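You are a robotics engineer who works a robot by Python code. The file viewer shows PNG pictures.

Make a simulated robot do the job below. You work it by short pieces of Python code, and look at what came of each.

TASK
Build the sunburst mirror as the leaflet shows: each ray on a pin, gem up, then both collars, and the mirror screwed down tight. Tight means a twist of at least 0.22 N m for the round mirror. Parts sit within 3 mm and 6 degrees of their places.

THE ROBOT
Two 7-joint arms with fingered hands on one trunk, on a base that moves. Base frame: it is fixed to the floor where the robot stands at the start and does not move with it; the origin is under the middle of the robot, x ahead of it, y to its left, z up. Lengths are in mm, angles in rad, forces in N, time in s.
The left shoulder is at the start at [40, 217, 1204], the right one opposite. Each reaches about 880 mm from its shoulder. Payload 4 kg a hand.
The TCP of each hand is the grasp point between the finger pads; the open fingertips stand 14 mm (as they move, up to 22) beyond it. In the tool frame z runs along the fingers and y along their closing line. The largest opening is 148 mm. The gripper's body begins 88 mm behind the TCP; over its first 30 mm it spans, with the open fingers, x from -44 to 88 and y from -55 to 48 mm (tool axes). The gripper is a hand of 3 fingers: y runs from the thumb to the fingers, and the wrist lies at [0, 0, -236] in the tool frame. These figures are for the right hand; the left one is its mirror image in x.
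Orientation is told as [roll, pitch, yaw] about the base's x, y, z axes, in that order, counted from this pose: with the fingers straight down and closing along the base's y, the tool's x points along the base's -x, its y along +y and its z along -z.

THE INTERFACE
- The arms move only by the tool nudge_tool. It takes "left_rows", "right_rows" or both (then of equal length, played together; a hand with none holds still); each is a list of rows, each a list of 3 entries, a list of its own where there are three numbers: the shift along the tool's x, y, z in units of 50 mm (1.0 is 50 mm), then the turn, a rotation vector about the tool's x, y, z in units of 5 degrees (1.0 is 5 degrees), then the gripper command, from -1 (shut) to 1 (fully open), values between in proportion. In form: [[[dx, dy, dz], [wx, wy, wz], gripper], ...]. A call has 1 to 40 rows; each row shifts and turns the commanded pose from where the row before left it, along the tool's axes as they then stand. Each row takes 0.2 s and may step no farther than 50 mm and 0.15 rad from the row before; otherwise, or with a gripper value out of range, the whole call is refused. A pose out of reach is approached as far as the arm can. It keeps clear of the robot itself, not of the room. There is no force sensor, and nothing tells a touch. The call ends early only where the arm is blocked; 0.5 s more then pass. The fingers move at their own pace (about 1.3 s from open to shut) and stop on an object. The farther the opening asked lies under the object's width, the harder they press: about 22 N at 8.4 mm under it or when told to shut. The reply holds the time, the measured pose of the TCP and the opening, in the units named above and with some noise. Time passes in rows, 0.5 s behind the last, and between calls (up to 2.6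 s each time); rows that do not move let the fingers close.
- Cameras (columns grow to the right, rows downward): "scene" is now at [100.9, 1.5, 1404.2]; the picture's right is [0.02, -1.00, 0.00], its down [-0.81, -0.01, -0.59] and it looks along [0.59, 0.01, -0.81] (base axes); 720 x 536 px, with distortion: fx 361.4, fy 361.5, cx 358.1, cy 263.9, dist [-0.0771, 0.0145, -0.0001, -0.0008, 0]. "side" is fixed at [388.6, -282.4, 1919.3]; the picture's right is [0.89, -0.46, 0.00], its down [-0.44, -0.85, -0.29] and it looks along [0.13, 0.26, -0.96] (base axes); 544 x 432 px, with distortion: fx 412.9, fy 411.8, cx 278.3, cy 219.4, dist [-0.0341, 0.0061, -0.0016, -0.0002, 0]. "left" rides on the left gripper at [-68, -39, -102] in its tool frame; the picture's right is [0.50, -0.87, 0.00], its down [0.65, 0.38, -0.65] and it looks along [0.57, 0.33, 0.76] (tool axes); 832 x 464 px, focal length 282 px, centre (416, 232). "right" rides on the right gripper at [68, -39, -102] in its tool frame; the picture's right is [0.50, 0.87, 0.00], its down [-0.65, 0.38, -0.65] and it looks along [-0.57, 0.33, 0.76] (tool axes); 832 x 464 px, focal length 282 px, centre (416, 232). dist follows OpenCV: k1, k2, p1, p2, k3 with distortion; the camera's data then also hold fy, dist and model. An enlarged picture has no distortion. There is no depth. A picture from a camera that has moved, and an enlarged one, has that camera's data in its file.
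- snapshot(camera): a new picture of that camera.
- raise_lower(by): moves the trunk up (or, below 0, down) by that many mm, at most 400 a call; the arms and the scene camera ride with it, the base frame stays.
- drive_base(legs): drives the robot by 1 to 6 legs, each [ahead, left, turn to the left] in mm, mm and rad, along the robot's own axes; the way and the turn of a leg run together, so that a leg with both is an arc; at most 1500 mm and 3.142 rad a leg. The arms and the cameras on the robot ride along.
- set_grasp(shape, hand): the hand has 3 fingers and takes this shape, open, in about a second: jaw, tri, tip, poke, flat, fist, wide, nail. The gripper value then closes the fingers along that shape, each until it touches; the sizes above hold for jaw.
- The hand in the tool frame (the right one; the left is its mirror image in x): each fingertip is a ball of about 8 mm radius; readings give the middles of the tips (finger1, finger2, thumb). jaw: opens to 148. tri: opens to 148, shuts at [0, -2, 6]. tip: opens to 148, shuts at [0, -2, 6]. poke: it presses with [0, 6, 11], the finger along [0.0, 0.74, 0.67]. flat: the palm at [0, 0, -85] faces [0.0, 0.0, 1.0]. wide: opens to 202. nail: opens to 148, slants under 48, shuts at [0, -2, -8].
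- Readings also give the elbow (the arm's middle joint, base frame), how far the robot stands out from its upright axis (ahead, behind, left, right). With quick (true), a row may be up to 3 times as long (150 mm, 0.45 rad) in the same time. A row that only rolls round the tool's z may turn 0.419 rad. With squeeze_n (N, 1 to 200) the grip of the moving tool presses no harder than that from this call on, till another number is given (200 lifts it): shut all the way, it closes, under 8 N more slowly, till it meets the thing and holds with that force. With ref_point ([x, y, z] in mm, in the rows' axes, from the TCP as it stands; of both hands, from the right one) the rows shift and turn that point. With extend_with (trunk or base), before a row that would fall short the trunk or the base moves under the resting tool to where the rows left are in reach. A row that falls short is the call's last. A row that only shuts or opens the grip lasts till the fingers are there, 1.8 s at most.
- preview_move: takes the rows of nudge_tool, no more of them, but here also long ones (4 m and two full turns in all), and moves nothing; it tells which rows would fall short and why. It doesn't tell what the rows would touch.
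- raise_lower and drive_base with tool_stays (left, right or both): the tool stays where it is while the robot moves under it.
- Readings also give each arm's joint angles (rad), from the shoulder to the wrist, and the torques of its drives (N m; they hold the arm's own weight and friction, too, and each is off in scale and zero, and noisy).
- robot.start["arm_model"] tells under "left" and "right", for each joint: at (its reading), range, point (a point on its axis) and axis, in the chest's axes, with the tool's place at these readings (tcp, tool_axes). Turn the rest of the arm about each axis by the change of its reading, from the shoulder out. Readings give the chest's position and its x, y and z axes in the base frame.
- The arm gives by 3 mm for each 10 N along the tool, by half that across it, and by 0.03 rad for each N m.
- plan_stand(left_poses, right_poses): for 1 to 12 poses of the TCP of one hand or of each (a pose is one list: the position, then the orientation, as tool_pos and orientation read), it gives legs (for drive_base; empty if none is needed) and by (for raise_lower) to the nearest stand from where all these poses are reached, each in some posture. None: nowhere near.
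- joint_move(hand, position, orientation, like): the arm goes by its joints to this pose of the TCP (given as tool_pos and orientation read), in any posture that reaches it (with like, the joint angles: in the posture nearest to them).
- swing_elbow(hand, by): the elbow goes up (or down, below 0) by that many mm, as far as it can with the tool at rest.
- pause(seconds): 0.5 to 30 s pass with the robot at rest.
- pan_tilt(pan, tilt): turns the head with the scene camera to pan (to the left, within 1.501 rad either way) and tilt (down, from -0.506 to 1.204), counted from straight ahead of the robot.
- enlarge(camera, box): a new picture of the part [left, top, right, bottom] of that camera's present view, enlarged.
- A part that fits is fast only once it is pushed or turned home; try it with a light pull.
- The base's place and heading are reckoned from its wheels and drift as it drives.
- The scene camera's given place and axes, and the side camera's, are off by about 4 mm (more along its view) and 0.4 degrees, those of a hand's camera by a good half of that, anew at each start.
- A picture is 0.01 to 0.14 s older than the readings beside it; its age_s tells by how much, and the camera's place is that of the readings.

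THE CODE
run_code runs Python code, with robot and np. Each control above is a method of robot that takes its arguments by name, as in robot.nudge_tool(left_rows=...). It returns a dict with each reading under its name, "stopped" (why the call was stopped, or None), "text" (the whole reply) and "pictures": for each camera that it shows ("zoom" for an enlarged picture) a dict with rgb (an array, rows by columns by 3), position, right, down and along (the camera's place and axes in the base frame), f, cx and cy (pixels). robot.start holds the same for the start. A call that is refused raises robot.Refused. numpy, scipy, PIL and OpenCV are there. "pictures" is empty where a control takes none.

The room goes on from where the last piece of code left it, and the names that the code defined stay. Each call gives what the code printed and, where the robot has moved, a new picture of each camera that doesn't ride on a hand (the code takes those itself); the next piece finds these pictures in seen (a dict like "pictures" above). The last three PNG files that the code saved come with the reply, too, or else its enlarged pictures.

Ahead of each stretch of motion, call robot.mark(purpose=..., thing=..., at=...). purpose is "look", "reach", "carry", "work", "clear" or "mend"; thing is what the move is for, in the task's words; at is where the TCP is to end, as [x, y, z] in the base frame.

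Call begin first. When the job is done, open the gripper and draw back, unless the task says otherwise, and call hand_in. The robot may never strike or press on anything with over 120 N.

Request:
begin()

```text
The code runs in /workdir/runs/start0.
clock: 0.0
left_tool_pos: [552.4, 236.2, 1043.9]
left_orientation: [0.0, 0.001, -0.001]
left_width: 147.9
left_shape: jaw
left_fingertips: [[-71.2, 40.8, 6.1], [70.7, 40.9, 6.0], [-0.4, -81.9, 6.8]]
left_joint angles: [1.759, 0.674, -1.634, 1.511, -2.091, 2.0, -1.395]
left_joint torques: [15.17, -1.03, 9.37, -1.02, -0.01, 0.05, -0.02]
left_elbow: [340.7, 422.2, 1260.3]
right_tool_pos: [419.0, -169.9, 1040.8]
right_orientation: [0.002, 0.003, -0.001]
right_width: 147.8
right_shape: jaw
right_fingertips: [[71.6, 41.0, 6.1], [-71.3, 40.2, 5.8], [-0.5, -83.0, 5.2]]
right_joint angles: [1.592, 0.709, -1.333, 2.086, -2.229, 2.229, 2.169]
right_joint torques: [16.02, 0.75, 7.08, -1.13, 0.01, 0.08, 0.11]
right_elbow: [337.5, -433.5, 1216.9]
trunk travel left (down, up): [-375.0, 131.0]
robot x, y, heading: [5.0, 1.6, -0.007]
stands out: [647.0, 276.0, 491.0, 502.0]
chest position: [6.6, -0.2, 1203.5]
chest axes: [[1.0, 0.0, -0.0048], [0.0, 1.0, -0.0001], [0.0048, 0.0001, 1.0]]
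head pan, tilt: [0.017, 0.935]
at 0 s; pictures: scene, side
```

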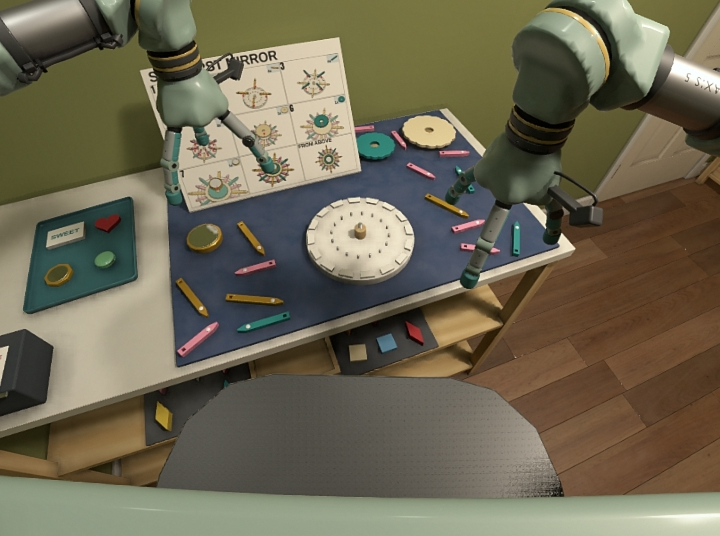

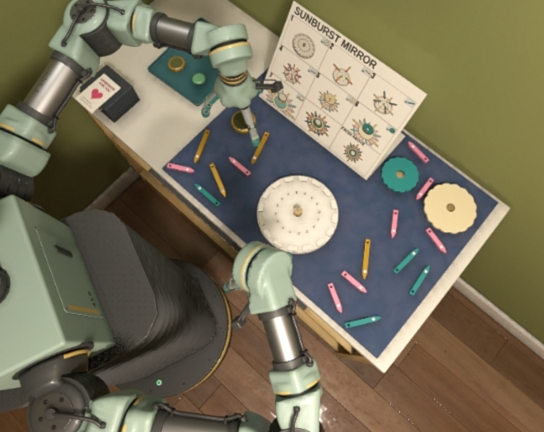

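```python
from PIL import Image
import cv2, json
print(robot.start.keys())
def save(p,name):
    Image.fromarray(p['rgb']).save(name)
r=robot.enlarge(camera='side',box=[255,0,435,180])
print(r['text'])
save(r['pictures']['zoom'],'a.png')
r=robot.enlarge(camera='scene',box=[140,30,370,215])
save(r['pictures']['zoom'],'b.png')
print({k:v for k,v in r['pictures']['zoom'].items() if k!='rgb'}, r['pictures']['zoom']['rgb'].shape)
print(robot.start['arm_model'])
```

```text
dict_keys(['stopped', 'text', 'clock', 'left_tool_pos', 'left_orientation', 'left_width', 'left_shape', 'left_fingertips', 'left_joint angles', 'left_joint torques', 'left_elbow', 'right_tool_pos', 'right_orientation', 'right_width', 'right_shape', 'right_fingertips', 'right_joint angles', 'right_joint torques', 'right_elbow', 'trunk travel left (down, up)', 'robot x, y, heading', 'stands out', 'chest position', 'chest axes', 'head pan, tilt', 'pictures', 'arm_model'])
2.38 times; it has an f, cx and cy of its own
{'position': array([ 100.9,    1.5, 1404.2]), 'right': array([ 0.0178, -0.9998,  0.    ]), 'down': array([-0.8077, -0.0144, -0.5894]), 'along': array([ 0.5893,  0.0104, -0.8078]), 'f': 983.0, 'cx': 656.7, 'cy': 673.0, 'age_s': 0.04} (540, 720, 3)
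{'left': {'at': [1.76016, 0.67422, -1.63293, 1.51163, -2.09143, 2.0005, -1.39504], 'range': [[-1.15192, 2.96706], [-0.40143, 2.56563], [-2.56563, 2.56563], [0.03491, 2.51327], [-2.86234, 2.86234], [-2.86234, 2.86234], [-3.00197, 3.00197]], 'point': [[34.3, 146.3, 1.0], [34.3, 216.4, 1.0], [118.2, 284.8, 17.5], [332.9, 421.0, 57.8], [414.2, 375.2, 68.3], [540.3, 235.2, 81.1], [540.8, 235.2, 26.2]], 'axis': [[0.0, -1.0, -0.0001], [-0.1929, -0.0001, 0.9812], [-0.7665, -0.6243, -0.1507], [0.1545, 0.0486, -0.9868], [-0.6676, 0.7414, -0.068], [0.1466, 0.8527, 0.5015], [-0.0087, 0.0, 1.0]], 'slides': [False, False, False, False, False, False, False], 'tcp': [542.3, 235.2, -154.5], 'tool_axes': [[-1.0, -0.0004, -0.0087], [-0.0004, 1.0, 0.0], [0.0087, 0.0, -1.0]]}, 'right': {'at': [1.59191, 0.70791, -1.33273, 2.08567, -2.22879, 2.22844, 2.16979], 'range': [[-1.15192, 2.96706], [-0.40143, 2.56563], [-2.56563, 2.56563], [0.03491, 2.51327], [-2.86234, 2.86234], [-2.86234, 2.86234], [-3.00197, 3.00197]], 'point': [[34.3, -146.5, 1.0], [34.3, -216.7, 1.0], [117.5, -287.9, 3.1], [330.4, -432.0, 15.7], [374.7, -352.5, 38.6], [407.0, -170.6, 78.3], [407.4, -170.6, 23.3]], 'axis': [[0.0, -1.0, -0.0001], [0.0258, 0.0001, -0.9997], [0.7595, -0.6502, 0.0196], [-0.1785, -0.1793, 0.9675], [0.1705, 0.9627, 0.2099], [-0.4842, 0.7152, -0.504], [0.0084, 0.0003, -1.0]], 'slides': [False, False, False, False, False, False, False], 'tcp': [408.9, -170.6, -157.4], 'tool_axes': [[-1.0, -0.0003, -0.0084], [-0.0003, 1.0, 0.0003], [0.0084, 0.0003, -1.0]]}}
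at 0 s; pictures: a.png, b.png
```

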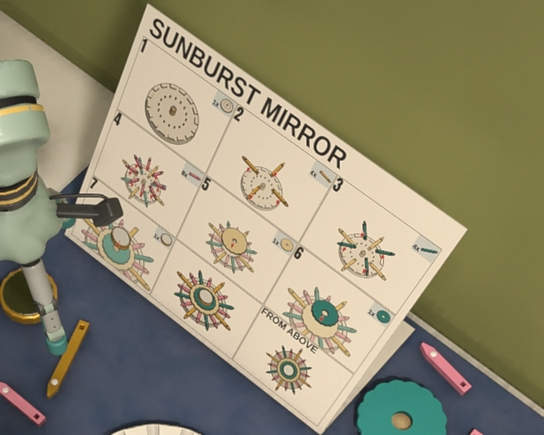

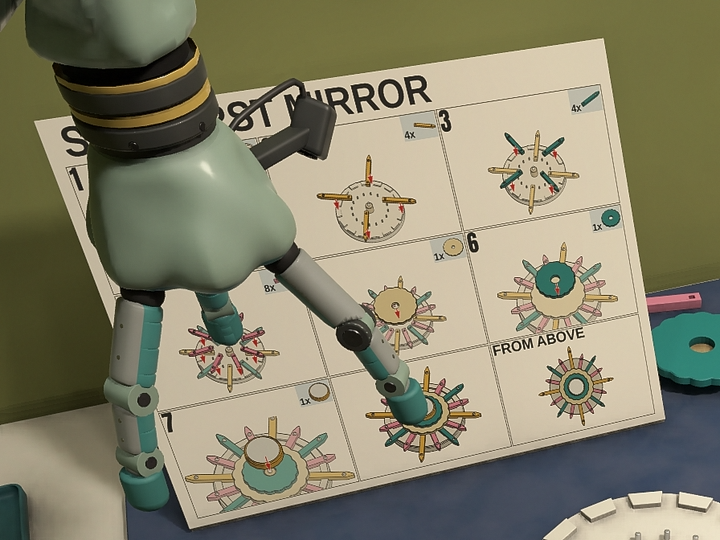

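```python
def zoom(cam,box,name=None):
    r=robot.enlarge(camera=cam,box=box)
    p=r['pictures']['zoom']
    if name: save(p,name)
    return p
zoom('scene',[230,55,350,125],'a.png')
zoom('scene',[245,100,360,185],'b.png')
zoom('scene',[170,125,290,212],'c.png')
```

```text
at 0 s; pictures: a.png, b.png, c.png
```

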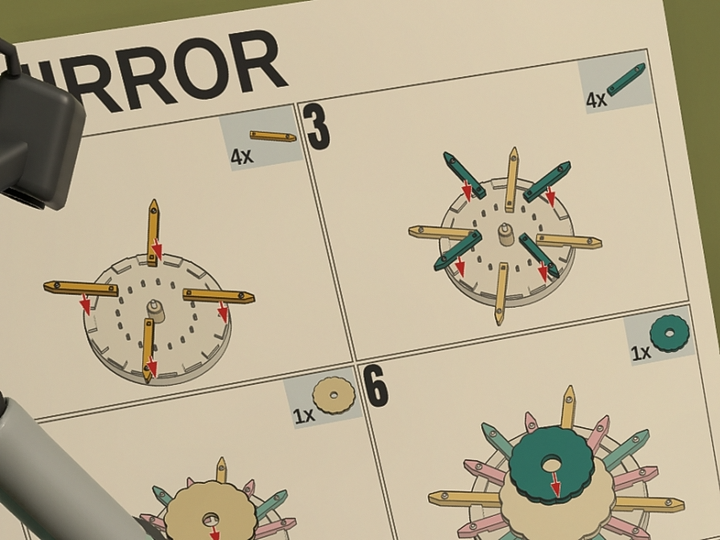

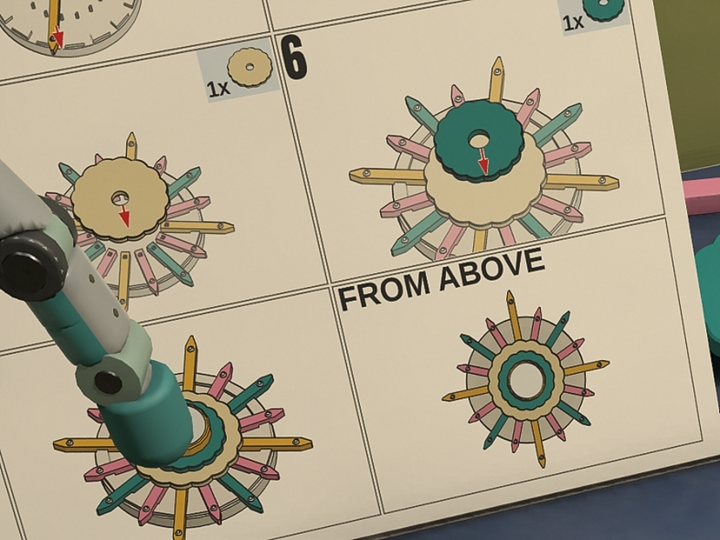

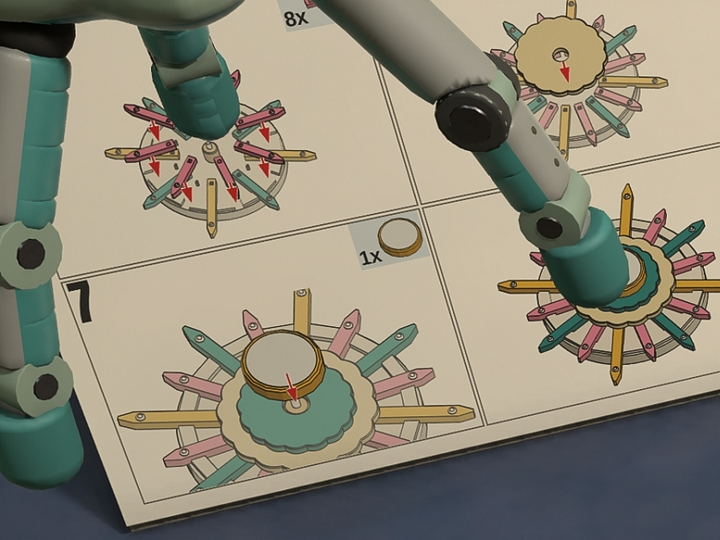

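```python
zoom('scene',[300,190,420,285],'a.png')
zoom('side',[245,168,350,258],'b.png')
zoom('scene',[170,210,310,365],'c.png')
```

```text
at 0 s; pictures: a.png, b.png, c.png
```

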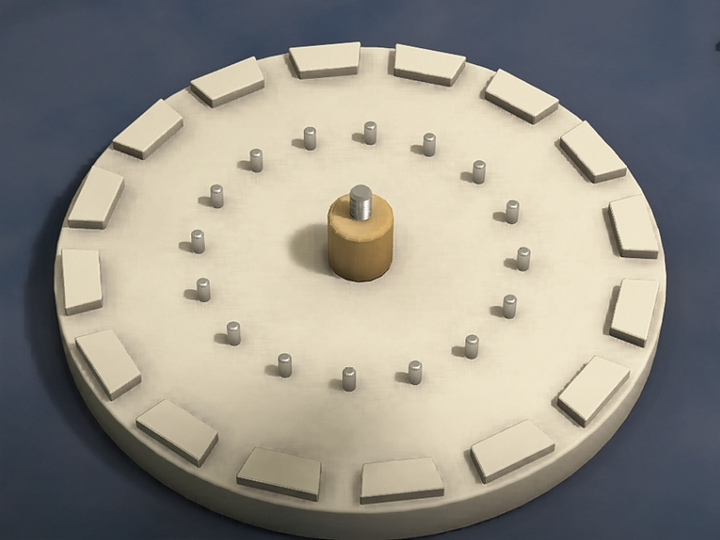

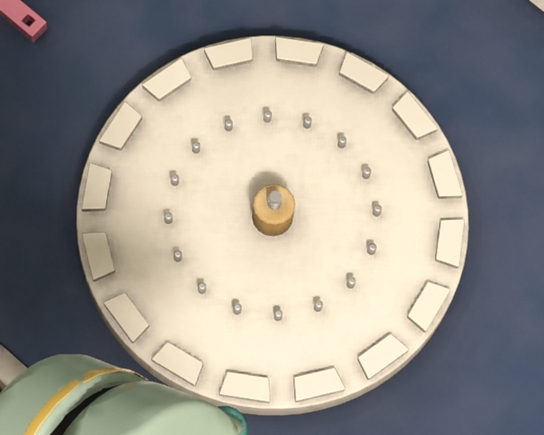

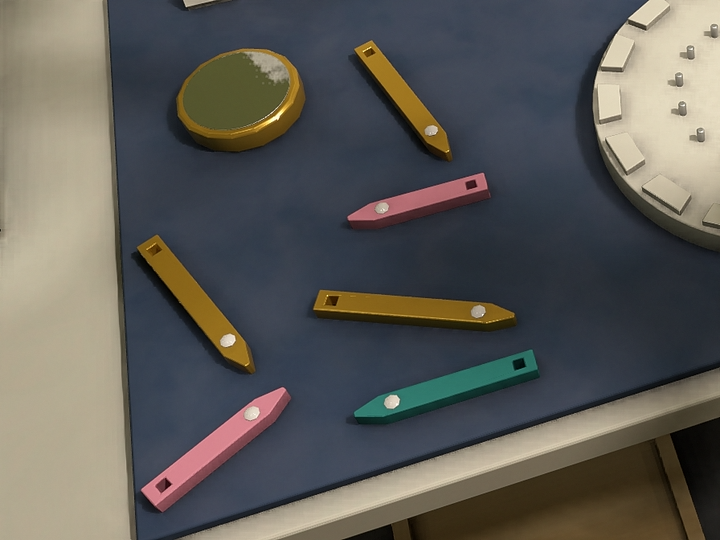

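```python
zoom('scene',[340,100,500,220],'a.png')
zoom('side',[370,130,490,260],'b.png')
zoom('side',[315,225,455,345],'c.png')
```

```text
at 0 s; pictures: a.png, b.png, c.png
```

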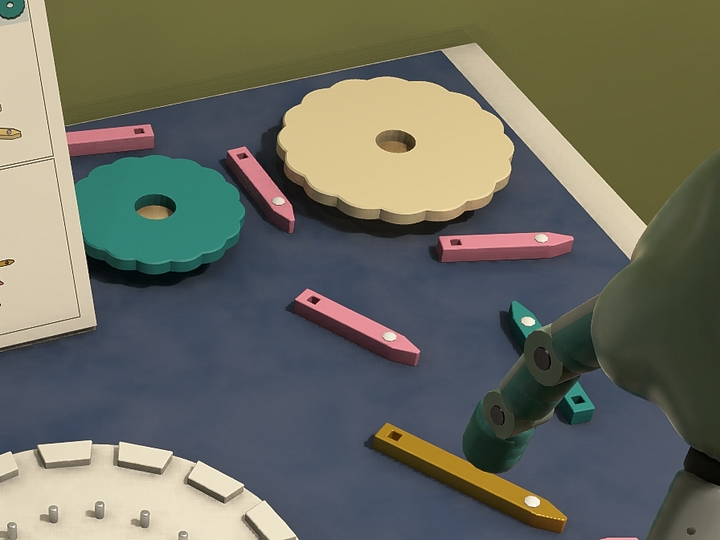

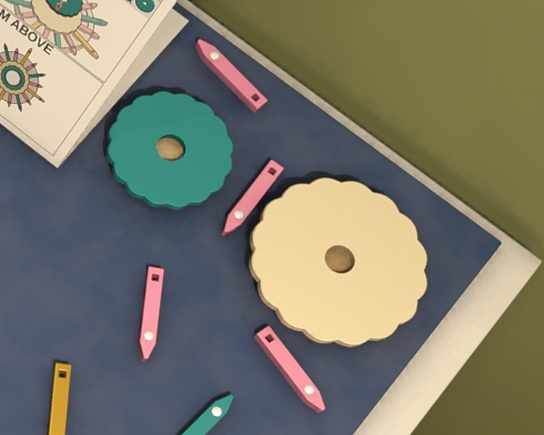

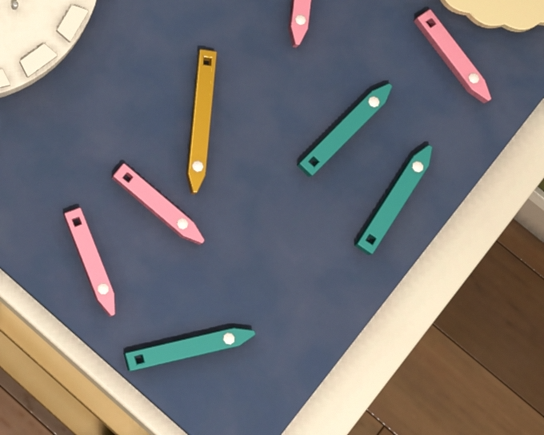

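```python
def snap(cam,name=None):
    r=robot.snapshot(camera=cam)
    p=r['pictures'][cam]
    if name: save(p,name)
    return p
pl0=snap('left','a.png'); pr0=snap('right','b.png')
zoom('side',[155,100,290,215],'c.png')
for p in (pl0,pr0): print({k:v for k,v in p.items() if k!='rgb'})
for c,p in robot.start['pictures'].items(): print(c,{k:v for k,v in p.items() if k!='rgb'})
```

```text
{'position': array([ 620.9,  196.2, 1144. ]), 'right': array([-5.002e-01, -8.659e-01,  3.000e-04]), 'down': array([-0.6547,  0.3784,  0.6544]), 'along': array([-0.5667,  0.3271, -0.7561]), 'f': 281.9, 'cx': 416.0, 'cy': 232.0, 'age_s': 0.033}
{'position': array([ 352. , -210.3, 1143.7]), 'right': array([-0.5006,  0.8657, -0.0013]), 'down': array([0.6555, 0.3801, 0.6525]), 'along': array([ 0.5654,  0.3259, -0.7577]), 'f': 281.9, 'cx': 416.0, 'cy': 232.0, 'age_s': 0.028}
scene {'position': array([ 100.9,    1.5, 1404.2]), 'right': array([ 0.0178, -0.9998,  0.    ]), 'down': array([-0.8077, -0.0144, -0.5894]), 'along': array([ 0.5893,  0.0104, -0.8078]), 'f': 361.4, 'cx': 358.1, 'cy': 263.9, 'fy': 361.5, 'dist': array([-0.0771,  0.0145, -0.0001, -0.0008,  0.    ]), 'model': 'radial', 'age_s': 0.04}
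right {'position': array([ 352. , -210.3, 1143.7]), 'right': array([-0.5006,  0.8657, -0.0013]), 'down': array([0.6555, 0.3801, 0.6525]), 'along': array([ 0.5654,  0.3259, -0.7577]), 'f': 281.9, 'cx': 416.0, 'cy': 232.0, 'age_s': 0.028}
left {'position': array([ 620.9,  196.2, 1144. ]), 'right': array([-5.002e-01, -8.659e-01,  3.000e-04]), 'down': array([-0.6547,  0.3784,  0.6544]), 'along': array([-0.5667,  0.3271, -0.7561]), 'f': 281.9, 'cx': 416.0, 'cy': 232.0, 'age_s': 0.033}
side {'position': array([ 388.6, -282.4, 1919.3]), 'right': array([ 0.8903, -0.4554,  0.    ]), 'down': array([-0.4362, -0.8527, -0.2876]), 'along': array([ 0.131 ,  0.256 , -0.9578]), 'f': 412.9, 'cx': 278.3, 'cy': 219.4, 'fy': 411.8, 'dist': array([-0.0341,  0.0061, -0.0016, -0.0002,  0.    ]), 'model': 'radial', 'age_s': 0.112}
at 0 s; pictures: a.png, b.png, c.png
```

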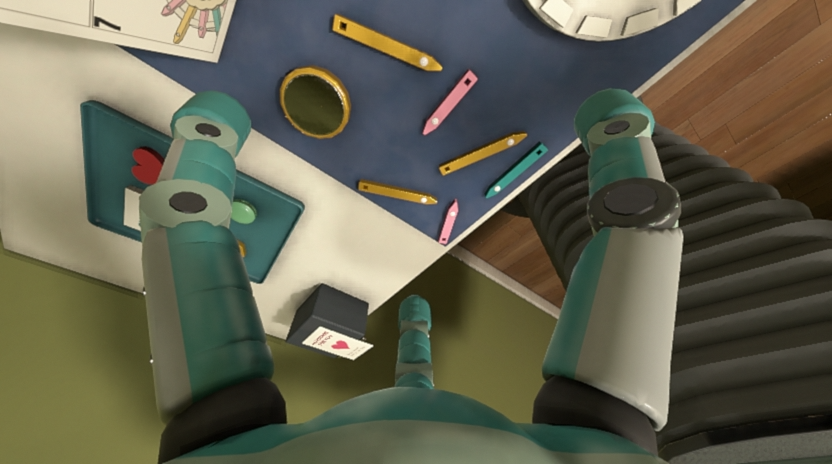

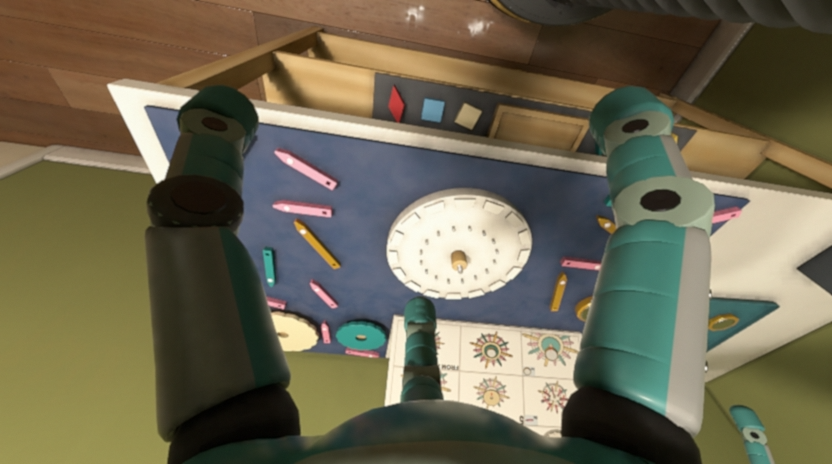

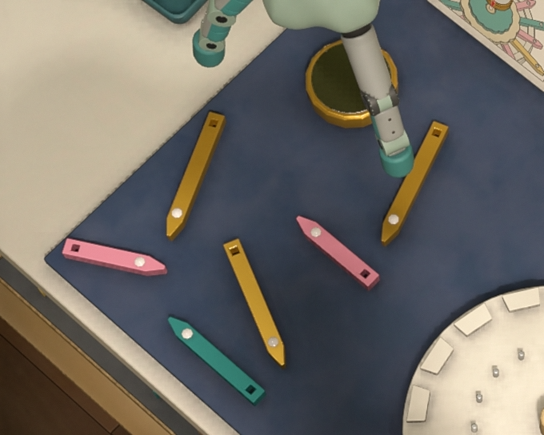

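```python
import numpy as np
from scipy.spatial.transform import Rotation as Rot
np.set_printoptions(precision=2,suppress=True,linewidth=160)
def camR(p):
    R=np.array([p['right'],p['down'],p['along']],float)
    U,_,Vt=np.linalg.svd(R); return U@Vt
def pray(p,uv):
    uv=np.atleast_2d(np.array(uv,float))
    fy=p.get('fy',p['f'])
    if 'dist' in p and p['dist'] is not None:
        K=np.array([[p['f'],0,p['cx']],[0,fy,p['cy']],[0,0,1]])
        n=cv2.undistortPoints(uv.reshape(-1,1,2),K,np.array(p['dist'],float)).reshape(-1,2)
    else:
        n=np.c_[(uv[:,0]-p['cx'])/p['f'],(uv[:,1]-p['cy'])/fy]
    d=np.c_[n,np.ones(len(n))]@camR(p)
    return d/np.linalg.norm(d,axis=1)[:,None]
def proj(p,X):
    X=np.atleast_2d(np.array(X,float))
    c=(X-np.array(p['position']))@camR(p).T
    n=c[:,:2]/c[:,2:3]
    fy=p.get('fy',p['f'])
    if 'dist' in p and p['dist'] is not None:
        k1,k2,p1,p2,k3=p['dist']; x,y=n.T; r2=x*x+y*y
        k=1+k1*r2+k2*r2**2+k3*r2**3
        n=np.c_[x*k+2*p1*x*y+p2*(r2+2*x*x), y*k+p1*(r2+2*y*y)+2*p2*x*y]
    return np.c_[n[:,0]*p['f']+p['cx'], n[:,1]*fy+p['cy']]
def onz(p,uv,z):
    d=pray(p,uv); o=np.array(p['position'])
    return o+d*((z-o[2])/d[:,2])[:,None]
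def tri(obs):
    A=np.zeros((3,3));b=np.zeros(3);L=[]
    for p,uv in obs:
        d=pray(p,uv)[0];o=np.array(p['position']);M=np.eye(3)-np.outer(d,d);A+=M;b+=M@o;L.append((M,o))
    X=np.linalg.solve(A,b)
    return X,[np.linalg.norm(M@(X-o)) for M,o in L]
S0=robot.start['pictures']
zs=zoom('scene',[300,190,420,285]); zd=zoom('side',[245,168,350,258])
print('stud top',tri([(zs,(360,189)),(zd,(274,193))]))
print('hub top',tri([(zs,(360,217)),(zd,(273.5,204))]))
zs2=zoom('scene',[170,210,310,365]); zd2=zoom('side',[155,100,290,215])
for n,a,b,c in [('g1 gem',(431,131),(393,219),(423,61)),('g1 hole',(369,51),(438,132),(343,25)),('p gem',(381,208),(316,232),(435,121)),('g2 gem',(228,341),(177,213),(420,197)),('g3',(478,311),(273,342),(510,141)),('t',(391,401),(187,333),(496,189)),('p2',(252,413),(140,262),(451,214))]:
    print(n,tri([(zs2,a),(zd2,b)]),tri([(zs2,a),(zd2,b),(pl0,c)]))
```

```text
stud top (array([594.86,   5.07, 865.57]), [np.float64(1.3200470058916476), np.float64(1.3200470058916671)])
hub top (array([594.85,   4.32, 850.22]), [np.float64(2.0821944063283273), np.float64(2.0821944063282714)])
g1 gem (array([562.92, 212.55, 821.93]), [np.float64(2.6556847658714924), np.float64(2.6556847658714395)]) (array([567.25, 216.53, 813.96]), [np.float64(2.7520357468359613), np.float64(4.478331910529701), np.float64(2.1104762139010664)])
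g1 hole (array([627.36, 263.76, 821.89]), [np.float64(2.6819958400938315), np.float64(2.681995840093928)]) (array([630.98, 267.08, 816.6 ]), [np.float64(2.268005214016001), np.float64(4.153621816965981), np.float64(2.0608939990957635)])
p gem (array([505.21, 230.39, 822.16]), [np.float64(3.306689869767146), np.float64(3.3066898697672786)]) (array([508.48, 234.01, 814.93]), [np.float64(3.286032010832885), np.float64(4.52103036472293), np.float64(1.575991349321112)])
g2 gem (array([415.89, 293.15, 824.29]), [np.float64(3.5628980493705664), np.float64(3.562898049370679)]) (array([421.16, 302.08, 808.32]), [np.float64(4.38638488029616), np.float64(6.411946345754988), np.float64(2.6448496799865993)])
g3 (array([437.93, 163.65, 821.42]), [np.float64(3.443206460652771), np.float64(3.443206460652787)]) (array([440.88, 166.79, 813.05]), [np.float64(3.6657657932140055), np.float64(4.54243728652322), np.float64(1.3856947697513675)])
t (array([382.95, 199.79, 822.27]), [np.float64(3.6680963897937136), np.float64(3.6680963897934484)]) (array([385.17, 203.85, 813.67]), [np.float64(3.665385149370261), np.float64(4.846251467994404), np.float64(1.6111149512341156)])
p2 (array([374.17, 268.79, 824.32]), [np.float64(3.912881818173546), np.float64(3.9128818181735197)]) (array([376.95, 275.06, 813.52]), [np.float64(3.818627142051508), np.float64(5.650963301978597), np.float64(2.2412877577601806)])
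at 0 s; pictures: 017_zoom.png, 018_zoom.png, 019_zoom.png
```

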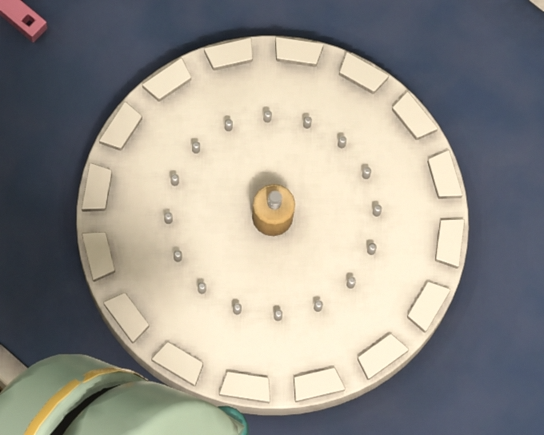

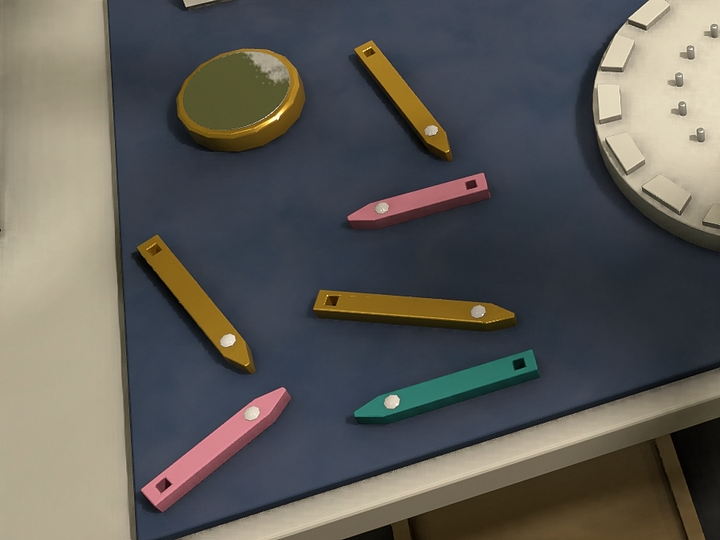

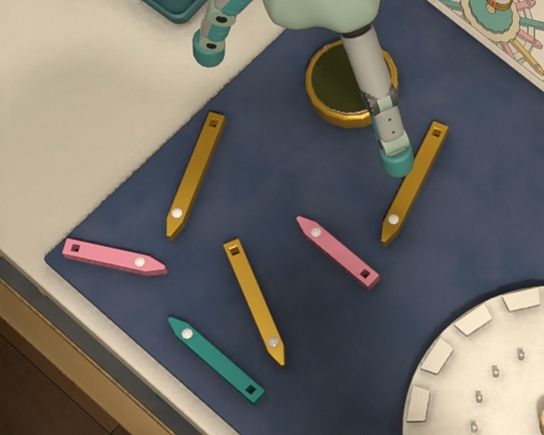

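```python
zoom('scene',[215,270,315,345],'a.png')
zoom('scene',[335,205,395,250],'b.png')
zoom('left',[265,0,465,150],'c.png')
```

```text
at 0 s; pictures: a.png, b.png, c.png
```

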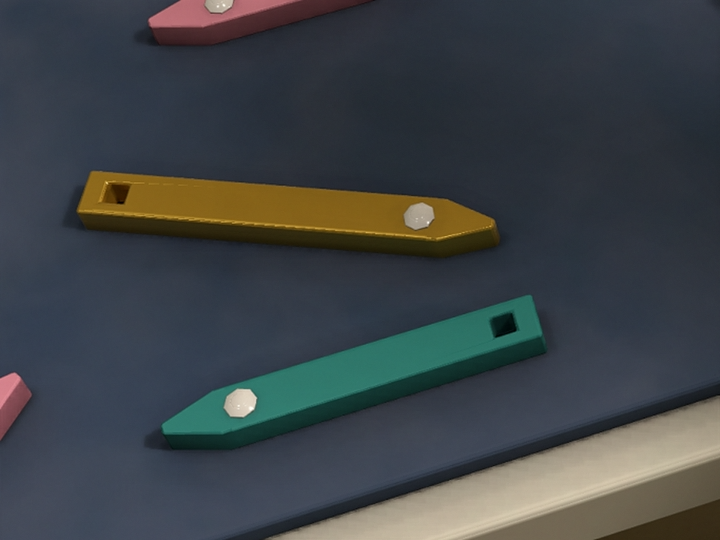

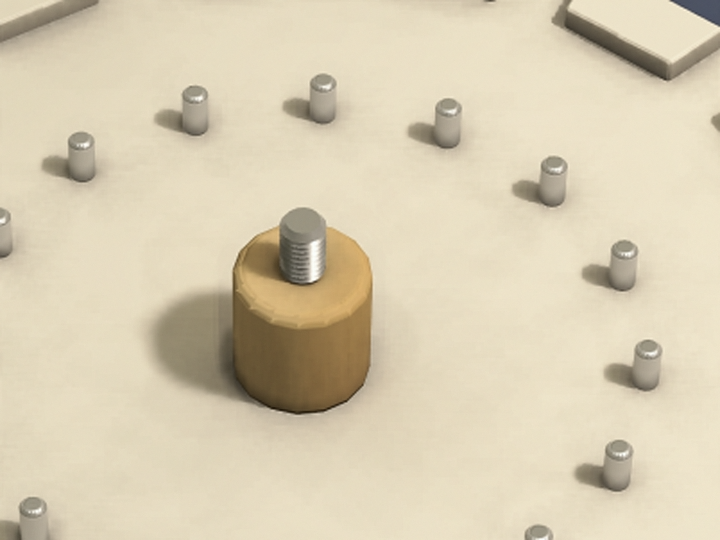

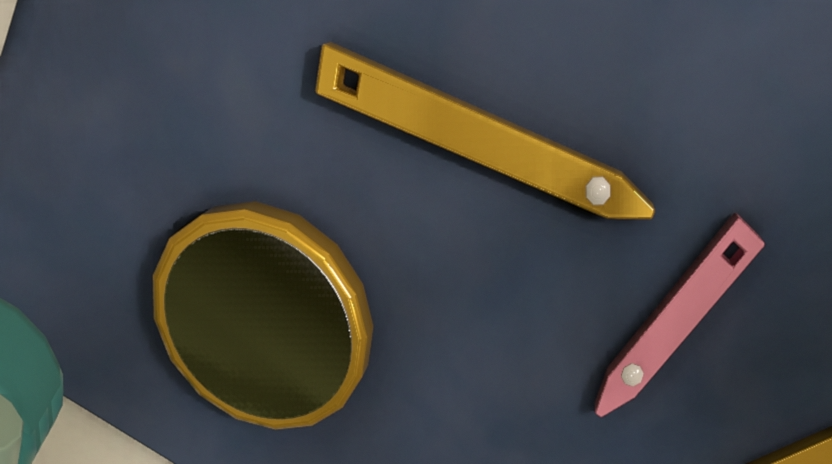

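```python
zA=zd2; zB=zoom('side',[315,225,455,345]); zC=zoom('side',[370,130,490,260])
raw={'G1':(zA,(438,132),(393,219)),'G2':(zA,(213,123),(177,213)),'G3':(zA,(234,250),(273,342)),'T1':(zA,(251,390),(187,333)),'P1':(zA,(365,275),(316,232)),'P2':(zA,(75,247),(140,262)),
'G4':(zB,(206,61),(197,166)),'T2':(zB,(314,161),(373,101)),'T3':(zB,(371,239),(417,166)),'T4':(zB,(139,359),(229,339)),'P3':(zB,(127,176),(182,224)),'P4':(zB,(76,221),(103,289)),'P5':(zB,(431,22),(474,79)),
'P6':(zC,(155,277),(149,336)),'P7':(zC,(273,171),(238,215)),'P8':(zC,(254,97),(214,56))}
rough={}
for k,(p,h,g) in raw.items():
    H=onz(p,h,815)[0];G=onz(p,g,816)[0]; rough[k]=(H,G)
    print(k,H,G,round(np.linalg.norm((G-H)[:2]),1),round(np.degrees(np.arctan2(*(G-H)[[1,0]])),1))
print(onz(zC,(170,146),825),onz(zC,(339,259),825))
SZ={'scene':(720,536),'side':(544,432),'left':(832,464),'right':(832,464)}
def zoom_at(cam,base,X,mag=6):
    uv=proj(base,X).mean(0); W,H=SZ[cam]; w,h=W/mag,H/mag
    l=np.clip(uv[0]-w/2,0,W-w);t=np.clip(uv[1]-h/2,0,H-h)
    return zoom(cam,[int(l),int(t),int(l+w),int(t+h)])
def rectify(p,c,ang,z,L=(-15,115),Wd=(-15,15),s=6):
    # picture of plane z about c, x-axis at angle ang
    a=np.arange(L[0],L[1],1/s);b=np.arange(Wd[1],Wd[0],-1/s)
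    A,B=np.meshgrid(a,b); ca,sa=np.cos(ang),np.sin(ang)
    X=np.c_[(c[0]+A*ca-B*sa).ravel(),(c[1]+A*sa+B*ca).ravel(),np.full(A.size,z)]
    uv=proj(p,X).astype(np.float32)
    im=cv2.remap(p['rgb'],uv[:,0].reshape(A.shape),uv[:,1].reshape(A.shape),cv2.INTER_CUBIC)
    def back(col,row):
        A=L[0]+col/s;B=Wd[1]-row/s
        return np.array([c[0]+A*ca-B*sa,c[1]+A*sa+B*ca,z])
    return im,back
Z0={}
rows=[]
for k,(H,G) in rough.items():
    ims=[]
    for cam in ['side','scene','left','right']:
        uv=proj(S0[cam],[H,G]); W_,H_=SZ[cam]
        d=(H-S0[cam]['position'])@S0[cam]['along']
        ok=d>0 and (uv[:,0]>5).all() and (uv[:,0]<W_-5).all() and (uv[:,1]>5).all() and (uv[:,1]<H_-5).all()
        if ok:
            p=zoom_at(cam,S0[cam],[H,G],mag=6 if cam in('side','scene') else 4.5); Z0[k,cam]=p
            im,_=rectify(p,H,np.arctan2(*(G-H)[[1,0]]),815,L=(-25,115),Wd=(-20,20),s=2.5)
        else: im=np.zeros((100,350,3),np.uint8)
        ims.append(im[:100,:350])
    rows.append(np.hstack(ims))
Image.fromarray(np.vstack(rows[:8])).save('a.png');Image.fromarray(np.vstack(rows[8:])).save('b.png')
```

```text
G1 [628.46 264.18 815.  ] [563.38 212.32 816.  ] 83.2 -141.5
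G2 [473.09 352.58 815.  ] [415.98 293.46 816.  ] 82.2 -134.0
G3 [442.55 245.23 815.  ] [437.42 162.2  816.  ] 83.2 -93.5
T1 [406.54 135.18 815.  ] [382.33 198.58 816.  ] 67.9 110.9
P1 [523.61 180.3  815.  ] [505.38 229.62 816.  ] 52.6 110.3
P2 [334.1  303.54 815.  ] [373.86 268.58 816.  ] 52.9 -41.3
G4 [ 727.99 -156.86  815.  ] [ 680.23 -223.81  816.  ] 82.2 -125.5
T2 [ 760.92 -260.63  815.  ] [ 824.96 -241.89  816.  ] 66.7 16.3
T3 [ 767.72 -329.59  815.  ] [ 827.54 -299.16  816.  ] 67.1 27.0
T4 [ 571.34 -326.1   815.  ] [ 636.5  -343.64  816.  ] 67.5 -15.1
P3 [ 629.83 -206.32  815.  ] [ 648.21 -256.16  816.  ] 53.1 -69.8
P4 [ 579.29 -218.27  815.  ] [ 572.5  -270.77  816.  ] 52.9 -97.4
P5 [ 899.01 -209.49  815.  ] [ 903.02 -262.55  816.  ] 53.2 -85.7
P6 [ 841.83 -120.42  815.  ] [ 809.6  -162.44  816.  ] 53.0 -127.5
P7 [984.06 -84.72 815.  ] [ 934.41 -105.38  816.  ] 53.8 -157.4
P8 [1007.76  -17.99  815.  ] [997.3   31.65 816.  ] 50.7 101.9
[[912.11 -26.35 825.  ]] [[ 984.35 -179.    825.  ]]
at 0 s; pictures: a.png, b.png
```

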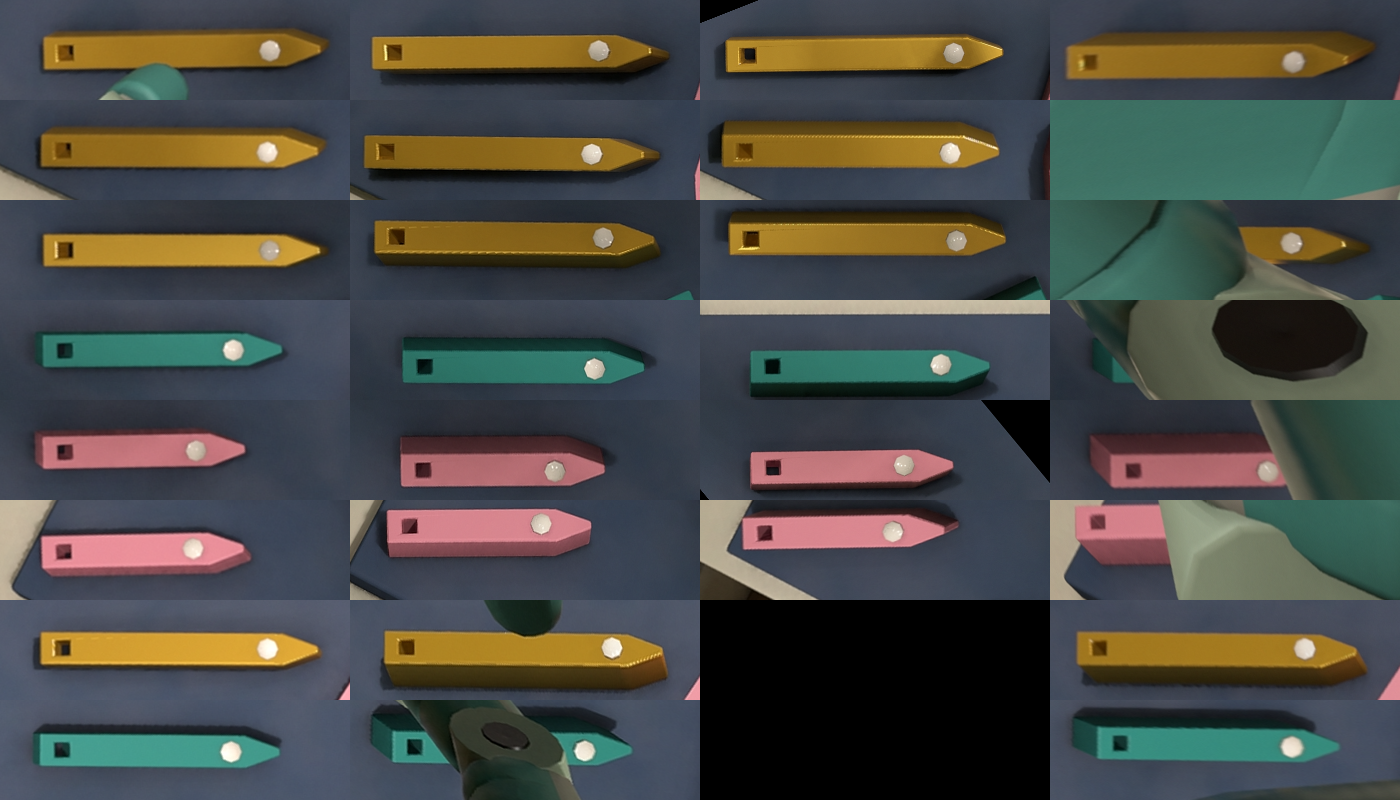

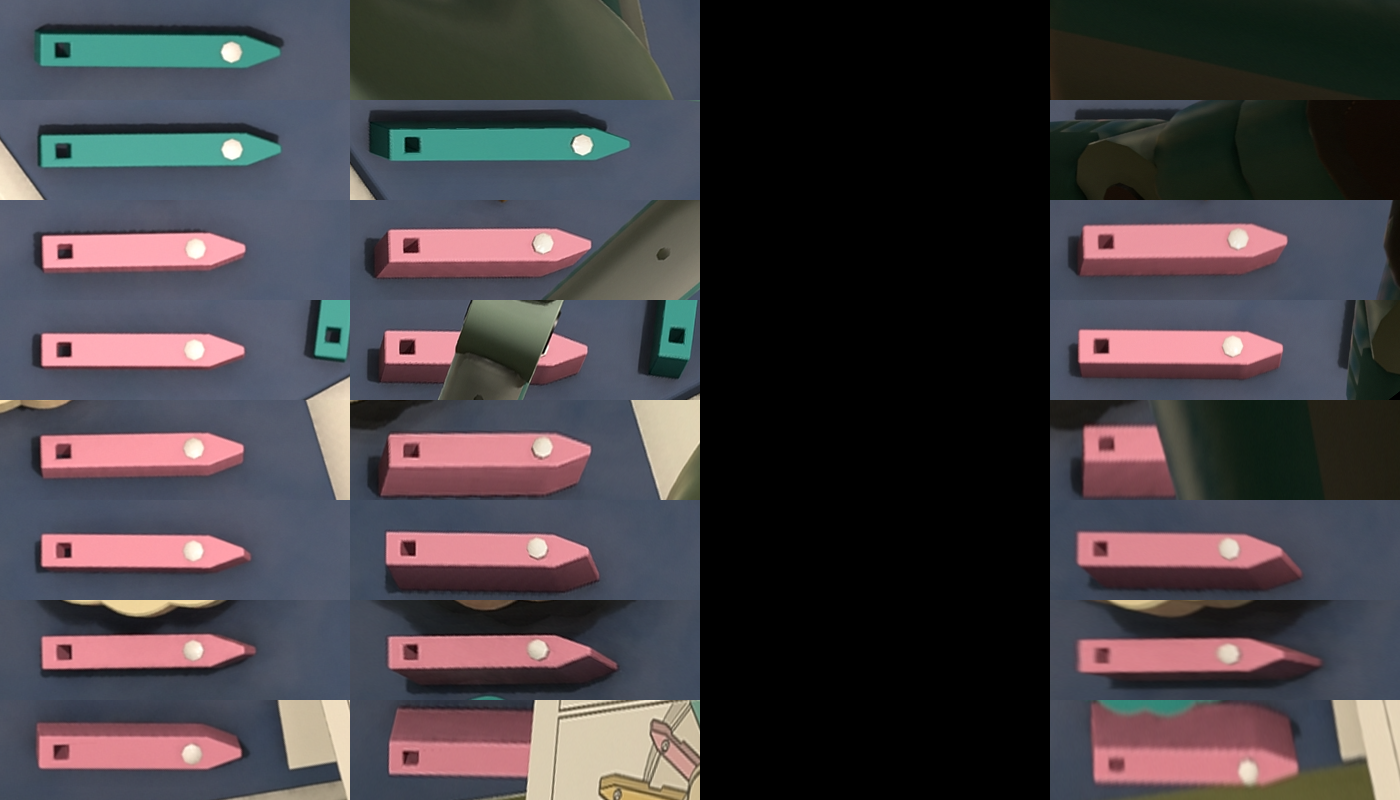

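```python
from scipy import ndimage as ndi
HG={'G':82.,'T':67.,'P':52.}; LEN={'G':110.,'T':95.,'P':80.}
def find_gem(im,c0,s,rad=12):
    hsv=cv2.cvtColor(im,cv2.COLOR_RGB2HSV).astype(float)
    yy,xx=np.mgrid[:im.shape[0],:im.shape[1]]
    f=im.astype(float)
    m=(hsv[...,1]<62)&(hsv[...,2]>115)&(np.hypot(xx-c0[0],yy-c0[1])<rad*s+4*s)&(f[...,1]>f[...,2]-8)
    m=ndi.binary_opening(ndi.binary_fill_holes(m),iterations=2)
    lab,n=ndi.label(m); best=None
    for i in range(1,n+1):
        a=(lab==i).sum()/s/s
        if 30<a<75:
            cy,cx=ndi.center_of_mass(lab==i); d=np.hypot(cx-c0[0],cy-c0[1])
            if best is None or d<best[0]: best=(d,cx,cy,a)
    return None if best is None else best[1:]
def find_hole(im,c0,s,rad=3,hw=3.0):
    # square of half width hw: inside unlike the ring round it
    f=cv2.GaussianBlur(im.astype(np.float32),(0,0),0.7)
    x0,y0=int(round(c0[0])),int(round(c0[1]))
    ref=np.median(f[y0-2*s:y0+2*s,x0+6*s:x0+11*s].reshape(-1,3),axis=0)
    d=np.linalg.norm(f-ref,axis=2)/np.linalg.norm(ref); d=np.clip(d/0.22,0,1)
    n1=int(round(hw*s));n2=int(round((hw+1.6)*s))
    si=cv2.boxFilter(d,-1,(2*n1+1,2*n1+1),normalize=False);so=cv2.boxFilter(d,-1,(2*n2+1,2*n2+1),normalize=False)
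    sc=si/(2*n1+1)**2-(so-si)/((2*n2+1)**2-(2*n1+1)**2)
    r=int(rad*s); w=sc[y0-r:y0+r+1,x0-r:x0+r+1]; j,i=np.unravel_index(w.argmax(),w.shape)
    top=(w>w.max()-0.02); cy,cx=ndi.center_of_mass(top)
    return x0-r+cx,y0-r+cy,float(w.max())
obs=[]  # (cam,pic,name,uv)
rows=[]
for k,(H,G) in rough.items():
    ims=[]
    for cam in ['side','scene','left','right']:
        if (k,cam) not in Z0: ims.append(np.zeros((100,350,3),np.uint8)); continue
        p=Z0[k,cam]; s=6
        im,back=rectify(p,H,np.arctan2(*(G-H)[[1,0]]),815,L=(-25,115),Wd=(-20,20),s=s)
        g=find_gem(im,((25+HG[k[0]])*s,20*s),s); v=im.copy()
        if g:
            obs.append((cam,p,k+'g',proj(p,back(g[0],g[1]))[0])); cv2.circle(v,(int(g[0]),int(g[1])),5,(255,0,0),-1)
            h=find_hole(im,(g[0]-HG[k[0]]*s,g[1]),s)
            if h[2]>0.45:
                obs.append((cam,p,k+'h',proj(p,back(h[0],h[1]))[0])); cv2.rectangle(v,(int(h[0]-18),int(h[1]-18)),(int(h[0]+18),int(h[1]+18)),(255,255,255),2)
            cv2.putText(v,'%.0f %.2f'%(g[2],h[2]),(10,40),0,1.2,(255,255,0),2)
        ims.append(cv2.resize(v,(350,100),interpolation=cv2.INTER_AREA))
    rows.append(np.hstack(ims))
Image.fromarray(np.vstack(rows)).save('a.png')
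ZP={c:zoom_at(c,S0[c],[[597,5,835]],mag=m) for c,m in(('scene',6),('side',6),('right',6))}
ims=[rectify(p,(597,5),0,832,L=(-70,70),Wd=(-70,70),s=4)[0] for p in ZP.values()]
Image.fromarray(np.hstack(ims)).save('b.png')
```

```text
at 0 s; pictures: a.png, b.png
```

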